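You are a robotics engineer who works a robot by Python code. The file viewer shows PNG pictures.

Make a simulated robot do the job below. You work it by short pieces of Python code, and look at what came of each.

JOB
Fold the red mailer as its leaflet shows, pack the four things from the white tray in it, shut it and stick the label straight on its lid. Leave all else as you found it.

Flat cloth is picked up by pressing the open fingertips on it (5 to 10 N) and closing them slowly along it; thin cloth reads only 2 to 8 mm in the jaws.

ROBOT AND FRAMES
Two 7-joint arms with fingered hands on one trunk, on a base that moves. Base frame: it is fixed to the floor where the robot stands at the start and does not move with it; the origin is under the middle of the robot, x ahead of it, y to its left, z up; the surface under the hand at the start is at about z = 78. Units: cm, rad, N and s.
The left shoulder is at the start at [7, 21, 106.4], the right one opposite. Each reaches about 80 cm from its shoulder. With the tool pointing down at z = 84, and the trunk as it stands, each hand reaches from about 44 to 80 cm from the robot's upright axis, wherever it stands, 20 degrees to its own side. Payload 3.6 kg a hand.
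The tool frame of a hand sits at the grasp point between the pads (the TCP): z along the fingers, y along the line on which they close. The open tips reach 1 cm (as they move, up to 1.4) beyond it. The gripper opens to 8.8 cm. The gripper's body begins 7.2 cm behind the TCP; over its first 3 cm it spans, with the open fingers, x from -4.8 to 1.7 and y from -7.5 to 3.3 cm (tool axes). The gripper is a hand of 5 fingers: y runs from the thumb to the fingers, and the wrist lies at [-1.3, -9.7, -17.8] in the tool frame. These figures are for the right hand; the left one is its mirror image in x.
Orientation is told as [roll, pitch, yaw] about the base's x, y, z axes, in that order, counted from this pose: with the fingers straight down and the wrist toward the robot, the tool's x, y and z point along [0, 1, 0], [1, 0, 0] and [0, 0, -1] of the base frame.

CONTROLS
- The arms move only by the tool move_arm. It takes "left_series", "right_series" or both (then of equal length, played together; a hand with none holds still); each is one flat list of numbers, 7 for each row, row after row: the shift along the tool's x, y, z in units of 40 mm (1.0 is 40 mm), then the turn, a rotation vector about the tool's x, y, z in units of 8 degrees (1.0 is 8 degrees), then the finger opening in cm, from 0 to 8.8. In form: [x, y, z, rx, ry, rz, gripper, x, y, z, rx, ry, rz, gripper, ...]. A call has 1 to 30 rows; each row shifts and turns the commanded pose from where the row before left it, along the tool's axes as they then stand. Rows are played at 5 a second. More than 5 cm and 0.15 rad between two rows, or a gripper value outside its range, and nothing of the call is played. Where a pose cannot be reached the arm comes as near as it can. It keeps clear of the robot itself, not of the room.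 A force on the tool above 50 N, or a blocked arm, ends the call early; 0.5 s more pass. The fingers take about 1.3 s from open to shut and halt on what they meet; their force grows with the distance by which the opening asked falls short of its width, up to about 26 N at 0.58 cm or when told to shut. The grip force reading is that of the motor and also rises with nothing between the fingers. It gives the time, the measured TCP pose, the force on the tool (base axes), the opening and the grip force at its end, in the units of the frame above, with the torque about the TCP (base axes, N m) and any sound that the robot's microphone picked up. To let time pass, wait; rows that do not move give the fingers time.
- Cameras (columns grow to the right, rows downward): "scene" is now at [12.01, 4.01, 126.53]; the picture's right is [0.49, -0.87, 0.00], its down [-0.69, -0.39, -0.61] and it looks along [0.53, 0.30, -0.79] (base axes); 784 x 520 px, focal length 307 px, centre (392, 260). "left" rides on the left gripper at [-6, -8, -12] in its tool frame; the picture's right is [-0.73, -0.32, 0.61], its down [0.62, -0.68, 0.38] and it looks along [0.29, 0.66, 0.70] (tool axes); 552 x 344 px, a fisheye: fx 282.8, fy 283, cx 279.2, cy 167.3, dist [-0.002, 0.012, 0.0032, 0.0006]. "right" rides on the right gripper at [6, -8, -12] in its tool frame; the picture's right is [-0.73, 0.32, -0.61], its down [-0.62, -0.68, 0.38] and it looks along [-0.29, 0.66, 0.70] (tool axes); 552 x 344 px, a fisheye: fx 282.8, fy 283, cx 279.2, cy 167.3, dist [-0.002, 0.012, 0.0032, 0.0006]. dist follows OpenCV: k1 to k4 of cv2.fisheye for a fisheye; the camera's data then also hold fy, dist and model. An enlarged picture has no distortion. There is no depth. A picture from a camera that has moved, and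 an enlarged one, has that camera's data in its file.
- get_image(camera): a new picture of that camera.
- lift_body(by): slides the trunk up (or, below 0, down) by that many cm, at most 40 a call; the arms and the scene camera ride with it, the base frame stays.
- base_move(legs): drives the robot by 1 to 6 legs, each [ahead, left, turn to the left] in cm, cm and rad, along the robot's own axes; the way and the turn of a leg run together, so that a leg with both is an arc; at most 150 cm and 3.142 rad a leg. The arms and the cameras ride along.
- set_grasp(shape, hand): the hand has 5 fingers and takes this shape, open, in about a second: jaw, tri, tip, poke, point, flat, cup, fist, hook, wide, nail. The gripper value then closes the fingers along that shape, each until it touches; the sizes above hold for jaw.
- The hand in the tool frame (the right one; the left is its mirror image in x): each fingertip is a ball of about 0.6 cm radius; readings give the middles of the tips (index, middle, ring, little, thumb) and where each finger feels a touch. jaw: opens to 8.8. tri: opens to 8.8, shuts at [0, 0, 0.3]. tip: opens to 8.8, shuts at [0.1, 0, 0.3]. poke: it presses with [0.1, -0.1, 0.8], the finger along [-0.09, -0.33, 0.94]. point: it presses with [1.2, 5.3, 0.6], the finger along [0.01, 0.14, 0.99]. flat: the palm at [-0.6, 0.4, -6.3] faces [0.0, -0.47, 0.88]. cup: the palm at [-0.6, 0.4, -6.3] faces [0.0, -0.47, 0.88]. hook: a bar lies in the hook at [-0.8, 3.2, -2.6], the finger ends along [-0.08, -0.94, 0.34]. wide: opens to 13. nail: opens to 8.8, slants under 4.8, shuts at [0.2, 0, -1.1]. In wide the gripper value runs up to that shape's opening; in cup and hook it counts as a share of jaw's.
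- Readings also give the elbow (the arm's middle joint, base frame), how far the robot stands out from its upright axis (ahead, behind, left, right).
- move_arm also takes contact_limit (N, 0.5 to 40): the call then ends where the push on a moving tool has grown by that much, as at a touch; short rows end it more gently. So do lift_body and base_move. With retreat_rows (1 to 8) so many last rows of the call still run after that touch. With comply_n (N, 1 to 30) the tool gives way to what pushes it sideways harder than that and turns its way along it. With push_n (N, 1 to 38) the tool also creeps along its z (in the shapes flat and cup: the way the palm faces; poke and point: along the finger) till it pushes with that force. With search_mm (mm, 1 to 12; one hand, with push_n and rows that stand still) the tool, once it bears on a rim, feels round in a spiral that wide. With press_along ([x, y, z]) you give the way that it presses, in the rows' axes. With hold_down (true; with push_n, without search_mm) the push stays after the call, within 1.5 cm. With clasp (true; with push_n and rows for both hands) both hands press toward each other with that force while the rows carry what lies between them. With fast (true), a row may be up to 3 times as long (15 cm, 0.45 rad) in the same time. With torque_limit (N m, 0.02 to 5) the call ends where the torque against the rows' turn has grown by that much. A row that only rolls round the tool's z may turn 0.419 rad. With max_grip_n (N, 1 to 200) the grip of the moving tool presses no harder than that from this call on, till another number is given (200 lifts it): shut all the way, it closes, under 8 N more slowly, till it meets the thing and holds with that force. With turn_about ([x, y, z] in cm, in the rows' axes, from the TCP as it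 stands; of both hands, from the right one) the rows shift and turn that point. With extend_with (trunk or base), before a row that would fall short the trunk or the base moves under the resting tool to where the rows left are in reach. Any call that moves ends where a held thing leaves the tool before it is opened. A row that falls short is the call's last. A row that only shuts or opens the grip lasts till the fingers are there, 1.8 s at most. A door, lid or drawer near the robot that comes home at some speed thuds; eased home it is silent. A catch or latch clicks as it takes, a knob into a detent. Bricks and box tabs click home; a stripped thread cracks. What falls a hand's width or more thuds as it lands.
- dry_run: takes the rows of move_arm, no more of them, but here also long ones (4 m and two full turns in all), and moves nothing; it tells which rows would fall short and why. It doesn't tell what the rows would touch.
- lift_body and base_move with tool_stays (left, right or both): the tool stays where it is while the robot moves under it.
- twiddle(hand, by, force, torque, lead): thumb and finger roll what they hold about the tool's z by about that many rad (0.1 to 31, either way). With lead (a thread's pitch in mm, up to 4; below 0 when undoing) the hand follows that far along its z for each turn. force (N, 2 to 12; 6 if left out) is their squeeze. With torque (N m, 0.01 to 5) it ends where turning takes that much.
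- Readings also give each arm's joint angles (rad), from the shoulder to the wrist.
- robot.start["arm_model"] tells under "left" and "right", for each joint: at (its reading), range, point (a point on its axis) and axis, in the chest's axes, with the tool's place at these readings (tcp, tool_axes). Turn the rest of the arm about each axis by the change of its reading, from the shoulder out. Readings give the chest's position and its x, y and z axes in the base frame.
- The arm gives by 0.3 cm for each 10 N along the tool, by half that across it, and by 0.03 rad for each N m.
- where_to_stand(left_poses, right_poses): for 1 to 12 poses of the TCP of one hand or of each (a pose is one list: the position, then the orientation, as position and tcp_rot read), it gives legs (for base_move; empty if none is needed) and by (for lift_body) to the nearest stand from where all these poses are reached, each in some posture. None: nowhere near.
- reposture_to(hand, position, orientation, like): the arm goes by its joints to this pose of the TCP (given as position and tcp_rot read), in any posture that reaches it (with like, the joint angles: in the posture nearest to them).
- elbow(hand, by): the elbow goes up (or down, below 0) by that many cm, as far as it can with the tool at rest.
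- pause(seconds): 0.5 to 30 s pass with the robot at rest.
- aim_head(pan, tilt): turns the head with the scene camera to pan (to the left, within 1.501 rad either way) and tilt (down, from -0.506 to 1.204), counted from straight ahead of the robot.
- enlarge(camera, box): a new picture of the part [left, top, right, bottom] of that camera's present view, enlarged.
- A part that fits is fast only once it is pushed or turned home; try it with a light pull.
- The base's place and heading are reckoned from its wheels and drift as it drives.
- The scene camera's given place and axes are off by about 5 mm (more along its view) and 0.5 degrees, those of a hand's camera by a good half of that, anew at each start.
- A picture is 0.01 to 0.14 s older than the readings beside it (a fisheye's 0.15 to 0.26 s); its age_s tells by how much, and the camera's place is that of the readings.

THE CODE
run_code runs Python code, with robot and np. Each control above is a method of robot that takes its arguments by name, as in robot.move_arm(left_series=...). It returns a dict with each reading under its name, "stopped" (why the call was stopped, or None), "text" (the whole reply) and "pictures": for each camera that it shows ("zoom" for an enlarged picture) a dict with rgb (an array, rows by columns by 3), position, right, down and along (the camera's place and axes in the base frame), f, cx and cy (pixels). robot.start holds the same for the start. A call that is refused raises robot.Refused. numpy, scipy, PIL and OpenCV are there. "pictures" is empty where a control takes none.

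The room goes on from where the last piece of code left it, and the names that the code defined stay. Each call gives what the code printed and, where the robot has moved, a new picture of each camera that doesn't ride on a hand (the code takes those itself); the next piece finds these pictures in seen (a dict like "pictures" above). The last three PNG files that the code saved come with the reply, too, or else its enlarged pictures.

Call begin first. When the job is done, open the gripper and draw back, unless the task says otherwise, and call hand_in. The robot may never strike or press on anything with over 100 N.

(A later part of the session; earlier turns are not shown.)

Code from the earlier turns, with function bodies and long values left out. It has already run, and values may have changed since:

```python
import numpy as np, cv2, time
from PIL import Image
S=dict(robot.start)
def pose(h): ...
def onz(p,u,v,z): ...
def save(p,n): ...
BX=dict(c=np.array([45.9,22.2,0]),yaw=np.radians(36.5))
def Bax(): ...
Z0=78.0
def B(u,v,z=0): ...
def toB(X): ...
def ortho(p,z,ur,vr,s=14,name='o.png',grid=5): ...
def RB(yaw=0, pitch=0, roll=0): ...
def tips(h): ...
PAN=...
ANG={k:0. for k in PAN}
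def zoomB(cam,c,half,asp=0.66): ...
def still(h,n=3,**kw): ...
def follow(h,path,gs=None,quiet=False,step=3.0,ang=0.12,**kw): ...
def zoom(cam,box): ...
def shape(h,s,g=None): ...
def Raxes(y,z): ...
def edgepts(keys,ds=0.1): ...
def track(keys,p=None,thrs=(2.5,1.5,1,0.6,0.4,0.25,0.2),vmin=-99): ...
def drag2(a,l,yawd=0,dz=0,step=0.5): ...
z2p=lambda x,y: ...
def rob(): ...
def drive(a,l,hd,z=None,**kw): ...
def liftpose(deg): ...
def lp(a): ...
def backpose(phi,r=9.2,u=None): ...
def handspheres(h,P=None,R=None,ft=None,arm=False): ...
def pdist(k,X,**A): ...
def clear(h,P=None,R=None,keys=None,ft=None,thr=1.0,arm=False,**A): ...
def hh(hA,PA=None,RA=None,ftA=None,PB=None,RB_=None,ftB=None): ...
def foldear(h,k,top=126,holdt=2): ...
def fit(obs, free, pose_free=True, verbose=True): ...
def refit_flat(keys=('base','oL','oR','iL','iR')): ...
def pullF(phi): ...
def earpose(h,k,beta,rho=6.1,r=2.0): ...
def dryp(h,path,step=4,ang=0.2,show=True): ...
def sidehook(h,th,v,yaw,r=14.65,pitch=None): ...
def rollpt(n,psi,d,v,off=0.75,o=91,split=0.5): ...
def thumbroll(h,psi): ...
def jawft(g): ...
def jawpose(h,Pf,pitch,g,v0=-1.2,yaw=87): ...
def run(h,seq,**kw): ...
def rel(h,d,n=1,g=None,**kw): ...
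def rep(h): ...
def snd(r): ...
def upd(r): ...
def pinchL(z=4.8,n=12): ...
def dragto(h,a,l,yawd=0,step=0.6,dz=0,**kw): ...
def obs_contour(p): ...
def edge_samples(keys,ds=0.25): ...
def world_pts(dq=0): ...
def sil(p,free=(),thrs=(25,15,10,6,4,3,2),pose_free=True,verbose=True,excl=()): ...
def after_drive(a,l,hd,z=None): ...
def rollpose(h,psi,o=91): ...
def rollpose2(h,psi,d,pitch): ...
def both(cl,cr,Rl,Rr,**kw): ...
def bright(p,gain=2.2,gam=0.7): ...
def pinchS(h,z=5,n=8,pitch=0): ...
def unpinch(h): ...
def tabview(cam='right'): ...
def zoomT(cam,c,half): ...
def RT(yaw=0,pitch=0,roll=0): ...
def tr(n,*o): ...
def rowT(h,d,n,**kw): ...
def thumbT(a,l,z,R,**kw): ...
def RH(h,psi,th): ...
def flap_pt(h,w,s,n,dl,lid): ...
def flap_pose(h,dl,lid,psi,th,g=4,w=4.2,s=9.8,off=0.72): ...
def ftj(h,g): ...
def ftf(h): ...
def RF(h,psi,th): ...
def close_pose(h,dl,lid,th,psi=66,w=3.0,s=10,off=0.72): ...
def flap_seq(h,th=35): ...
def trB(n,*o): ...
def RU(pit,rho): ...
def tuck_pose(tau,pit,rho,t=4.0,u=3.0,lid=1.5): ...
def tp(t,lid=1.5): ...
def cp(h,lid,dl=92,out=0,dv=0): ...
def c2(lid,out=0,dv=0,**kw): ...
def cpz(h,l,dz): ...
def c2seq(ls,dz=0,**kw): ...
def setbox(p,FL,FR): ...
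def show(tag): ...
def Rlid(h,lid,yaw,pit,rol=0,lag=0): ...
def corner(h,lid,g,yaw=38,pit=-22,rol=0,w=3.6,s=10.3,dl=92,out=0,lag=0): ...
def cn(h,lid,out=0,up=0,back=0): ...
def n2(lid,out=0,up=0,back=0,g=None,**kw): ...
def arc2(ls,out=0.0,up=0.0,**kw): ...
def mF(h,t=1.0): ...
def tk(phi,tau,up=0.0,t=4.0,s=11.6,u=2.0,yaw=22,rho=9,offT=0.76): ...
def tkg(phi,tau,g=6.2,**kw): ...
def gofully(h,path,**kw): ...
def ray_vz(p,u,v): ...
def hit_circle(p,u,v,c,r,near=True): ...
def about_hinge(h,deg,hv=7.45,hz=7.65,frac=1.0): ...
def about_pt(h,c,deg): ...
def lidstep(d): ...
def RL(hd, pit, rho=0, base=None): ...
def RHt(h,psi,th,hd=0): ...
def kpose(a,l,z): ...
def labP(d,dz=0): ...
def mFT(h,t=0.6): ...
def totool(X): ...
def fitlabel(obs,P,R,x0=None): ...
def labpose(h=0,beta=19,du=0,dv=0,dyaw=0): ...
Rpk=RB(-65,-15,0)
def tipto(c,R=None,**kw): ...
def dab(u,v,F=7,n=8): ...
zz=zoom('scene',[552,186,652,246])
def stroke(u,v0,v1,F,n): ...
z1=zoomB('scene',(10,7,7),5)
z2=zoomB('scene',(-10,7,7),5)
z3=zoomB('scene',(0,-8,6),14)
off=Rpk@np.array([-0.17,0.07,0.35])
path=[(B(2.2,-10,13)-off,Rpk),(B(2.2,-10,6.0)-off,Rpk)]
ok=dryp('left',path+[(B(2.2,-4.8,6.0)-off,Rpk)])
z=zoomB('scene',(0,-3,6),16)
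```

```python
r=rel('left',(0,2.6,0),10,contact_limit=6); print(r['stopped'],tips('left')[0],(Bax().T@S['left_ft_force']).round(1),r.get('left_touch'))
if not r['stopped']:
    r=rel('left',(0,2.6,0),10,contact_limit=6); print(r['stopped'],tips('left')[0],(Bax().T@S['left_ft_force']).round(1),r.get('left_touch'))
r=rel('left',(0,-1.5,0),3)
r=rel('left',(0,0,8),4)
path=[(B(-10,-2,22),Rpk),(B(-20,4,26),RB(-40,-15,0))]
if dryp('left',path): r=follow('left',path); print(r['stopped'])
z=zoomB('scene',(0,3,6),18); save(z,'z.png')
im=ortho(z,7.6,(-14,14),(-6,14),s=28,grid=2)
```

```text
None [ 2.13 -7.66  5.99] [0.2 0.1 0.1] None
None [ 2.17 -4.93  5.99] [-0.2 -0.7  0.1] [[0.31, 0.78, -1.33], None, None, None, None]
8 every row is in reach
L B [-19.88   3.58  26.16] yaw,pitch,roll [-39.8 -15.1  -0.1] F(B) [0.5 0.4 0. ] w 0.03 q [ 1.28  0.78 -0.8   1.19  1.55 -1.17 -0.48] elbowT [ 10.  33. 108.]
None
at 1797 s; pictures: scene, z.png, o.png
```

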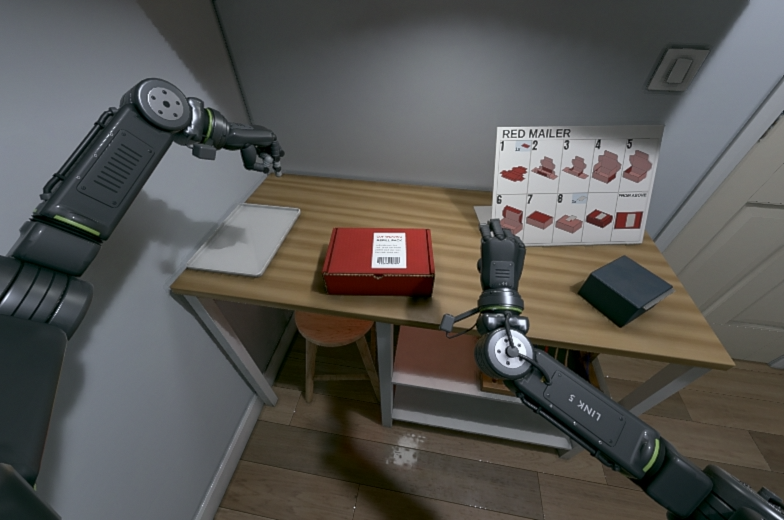

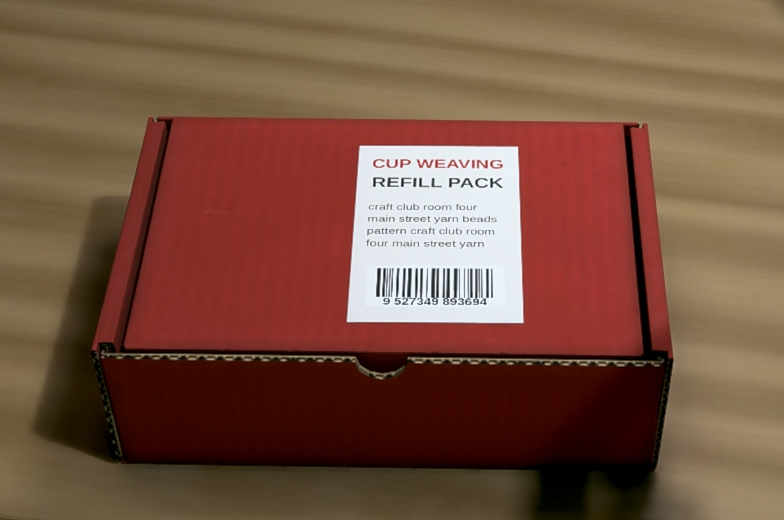

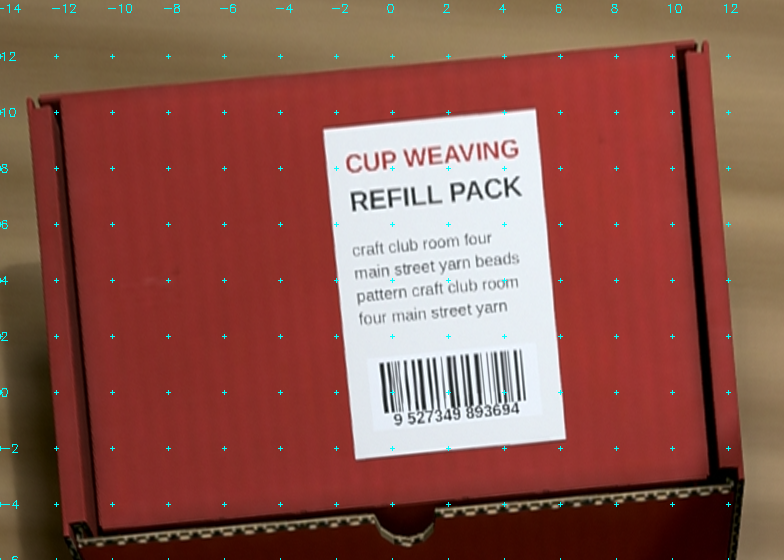

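```python
path=[(B(24,-8,28),RB(10,-60,0))]
if dryp('right',path): r=follow('right',path); print(r['stopped'])
shape('left','jaw',8.8); shape('right','jaw',8.8)
still('left',3,max_grip_n=200); still('right',3,max_grip_n=200)
za=zoomB('scene',(0,3,6),18)
upd(robot.pause(seconds=25))
z=zoomB('scene',(0,3,6),18); save(z,'z.png')
d=np.abs(cv2.GaussianBlur(z['rgb'].astype(np.float32),(0,0),2)-cv2.GaussianBlur(za['rgb'].astype(np.float32),(0,0),2)).max(2)
print('max change over 25 s',d.max().round(1),np.percentile(d,99.9).round(1))
print(S['left_width'],S['right_width'])
Image.fromarray(robot.start['pictures']['scene']['rgb']).save('start.png')
```

```text
2 every row is in reach
R B [23.88 -8.03 27.91] yaw,pitch,roll [ 10.  -60.3  -0.2] F(B) [ 0. -1.  1.] w 0.88 q [ 0.62  0.94 -0.75  2.37 -0.31 -0.98  1.25] elbowT [  7. -54.  98.]
None
max change over 25 s 2.7 1.0
8.71 8.3
at 1828 s; pictures: scene, z.png, start.png
```

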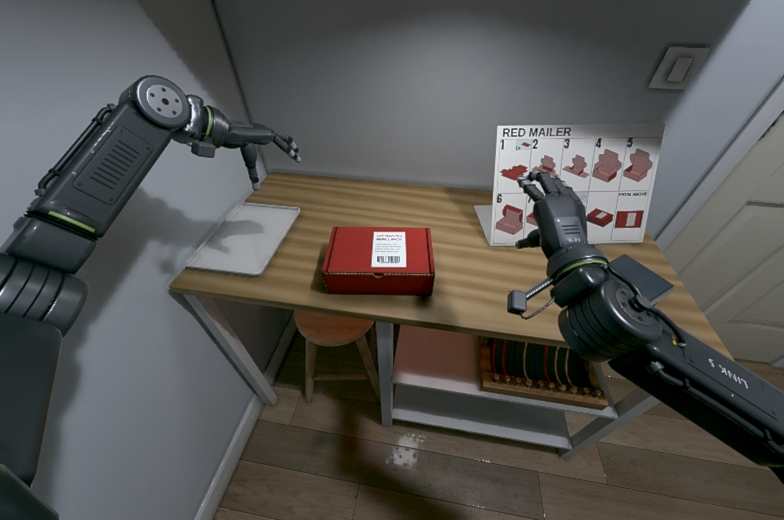

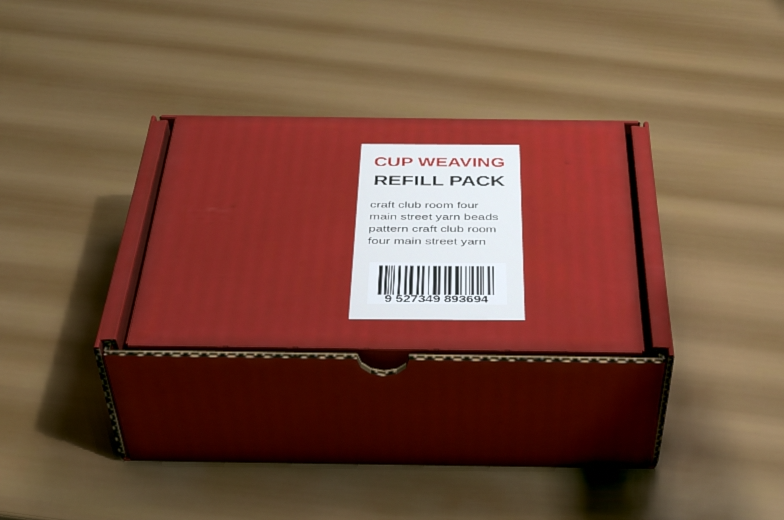

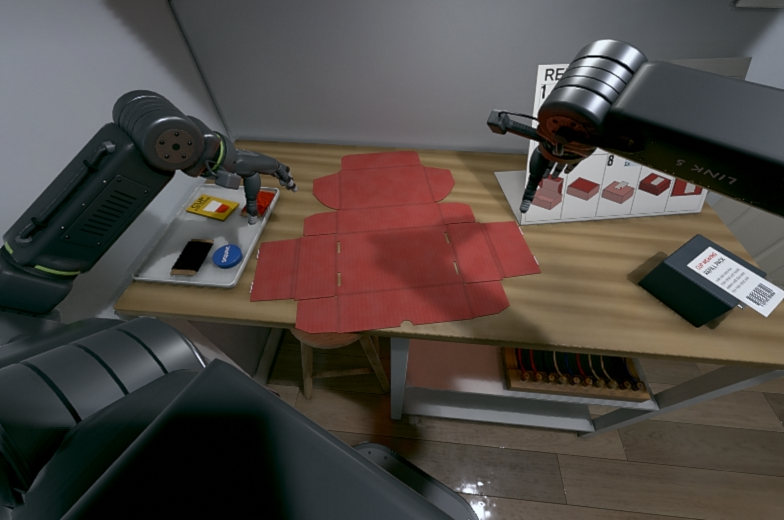

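```python
lid=np.array([toB(onz(z,u,v,Z0+h))[:2] for (u,v),h in zip([(174,117),(624,122),(128,345),(643,352)],[7.7,7.7,7.45,7.45])])
lab=np.array([toB(onz(z,u,v,Z0+h))[:2] for (u,v),h in zip([(361,144),(519,145),(348,319),(525,320)],[7.68,7.68,7.5,7.5])])
def fr(q):
    ex=(q[1]-q[0]+q[3]-q[2])/2; ey=(q[0]-q[2]+q[1]-q[3])/2
    return q.mean(0),np.degrees(np.arctan2(ex[1],ex[0])),np.degrees(np.arctan2(ey[1],ey[0]))-90,np.linalg.norm(ex),np.linalg.norm(ey)
a=fr(lid); b=fr(lab); print(a,b)
t=np.radians(a[1]); d=b[0]-a[0]
print('label offset on lid (right, back)',(d@[np.cos(t),np.sin(t)]).round(2),(d@[-np.sin(t),np.cos(t)]).round(2),'skew deg',round((b[1]+b[2]-a[1]-a[2])/2,1))
```

```text
(array([-0.23,  3.78]), np.float64(4.910198416794688), np.float64(5.088796996141994), np.float64(21.922188585339583), np.float64(15.20897817090048)) (array([1.87, 3.88]), np.float64(5.443035718166518), np.float64(5.4537992917081795), np.float64(7.610236968177962), np.float64(11.633926146447028))
label offset on lid (right, back) 2.1 -0.08 skew deg 0.4
at 1828 s; pictures: none, as the robot has not moved
```

Request:
hand_in()

```text
Handed in.
```

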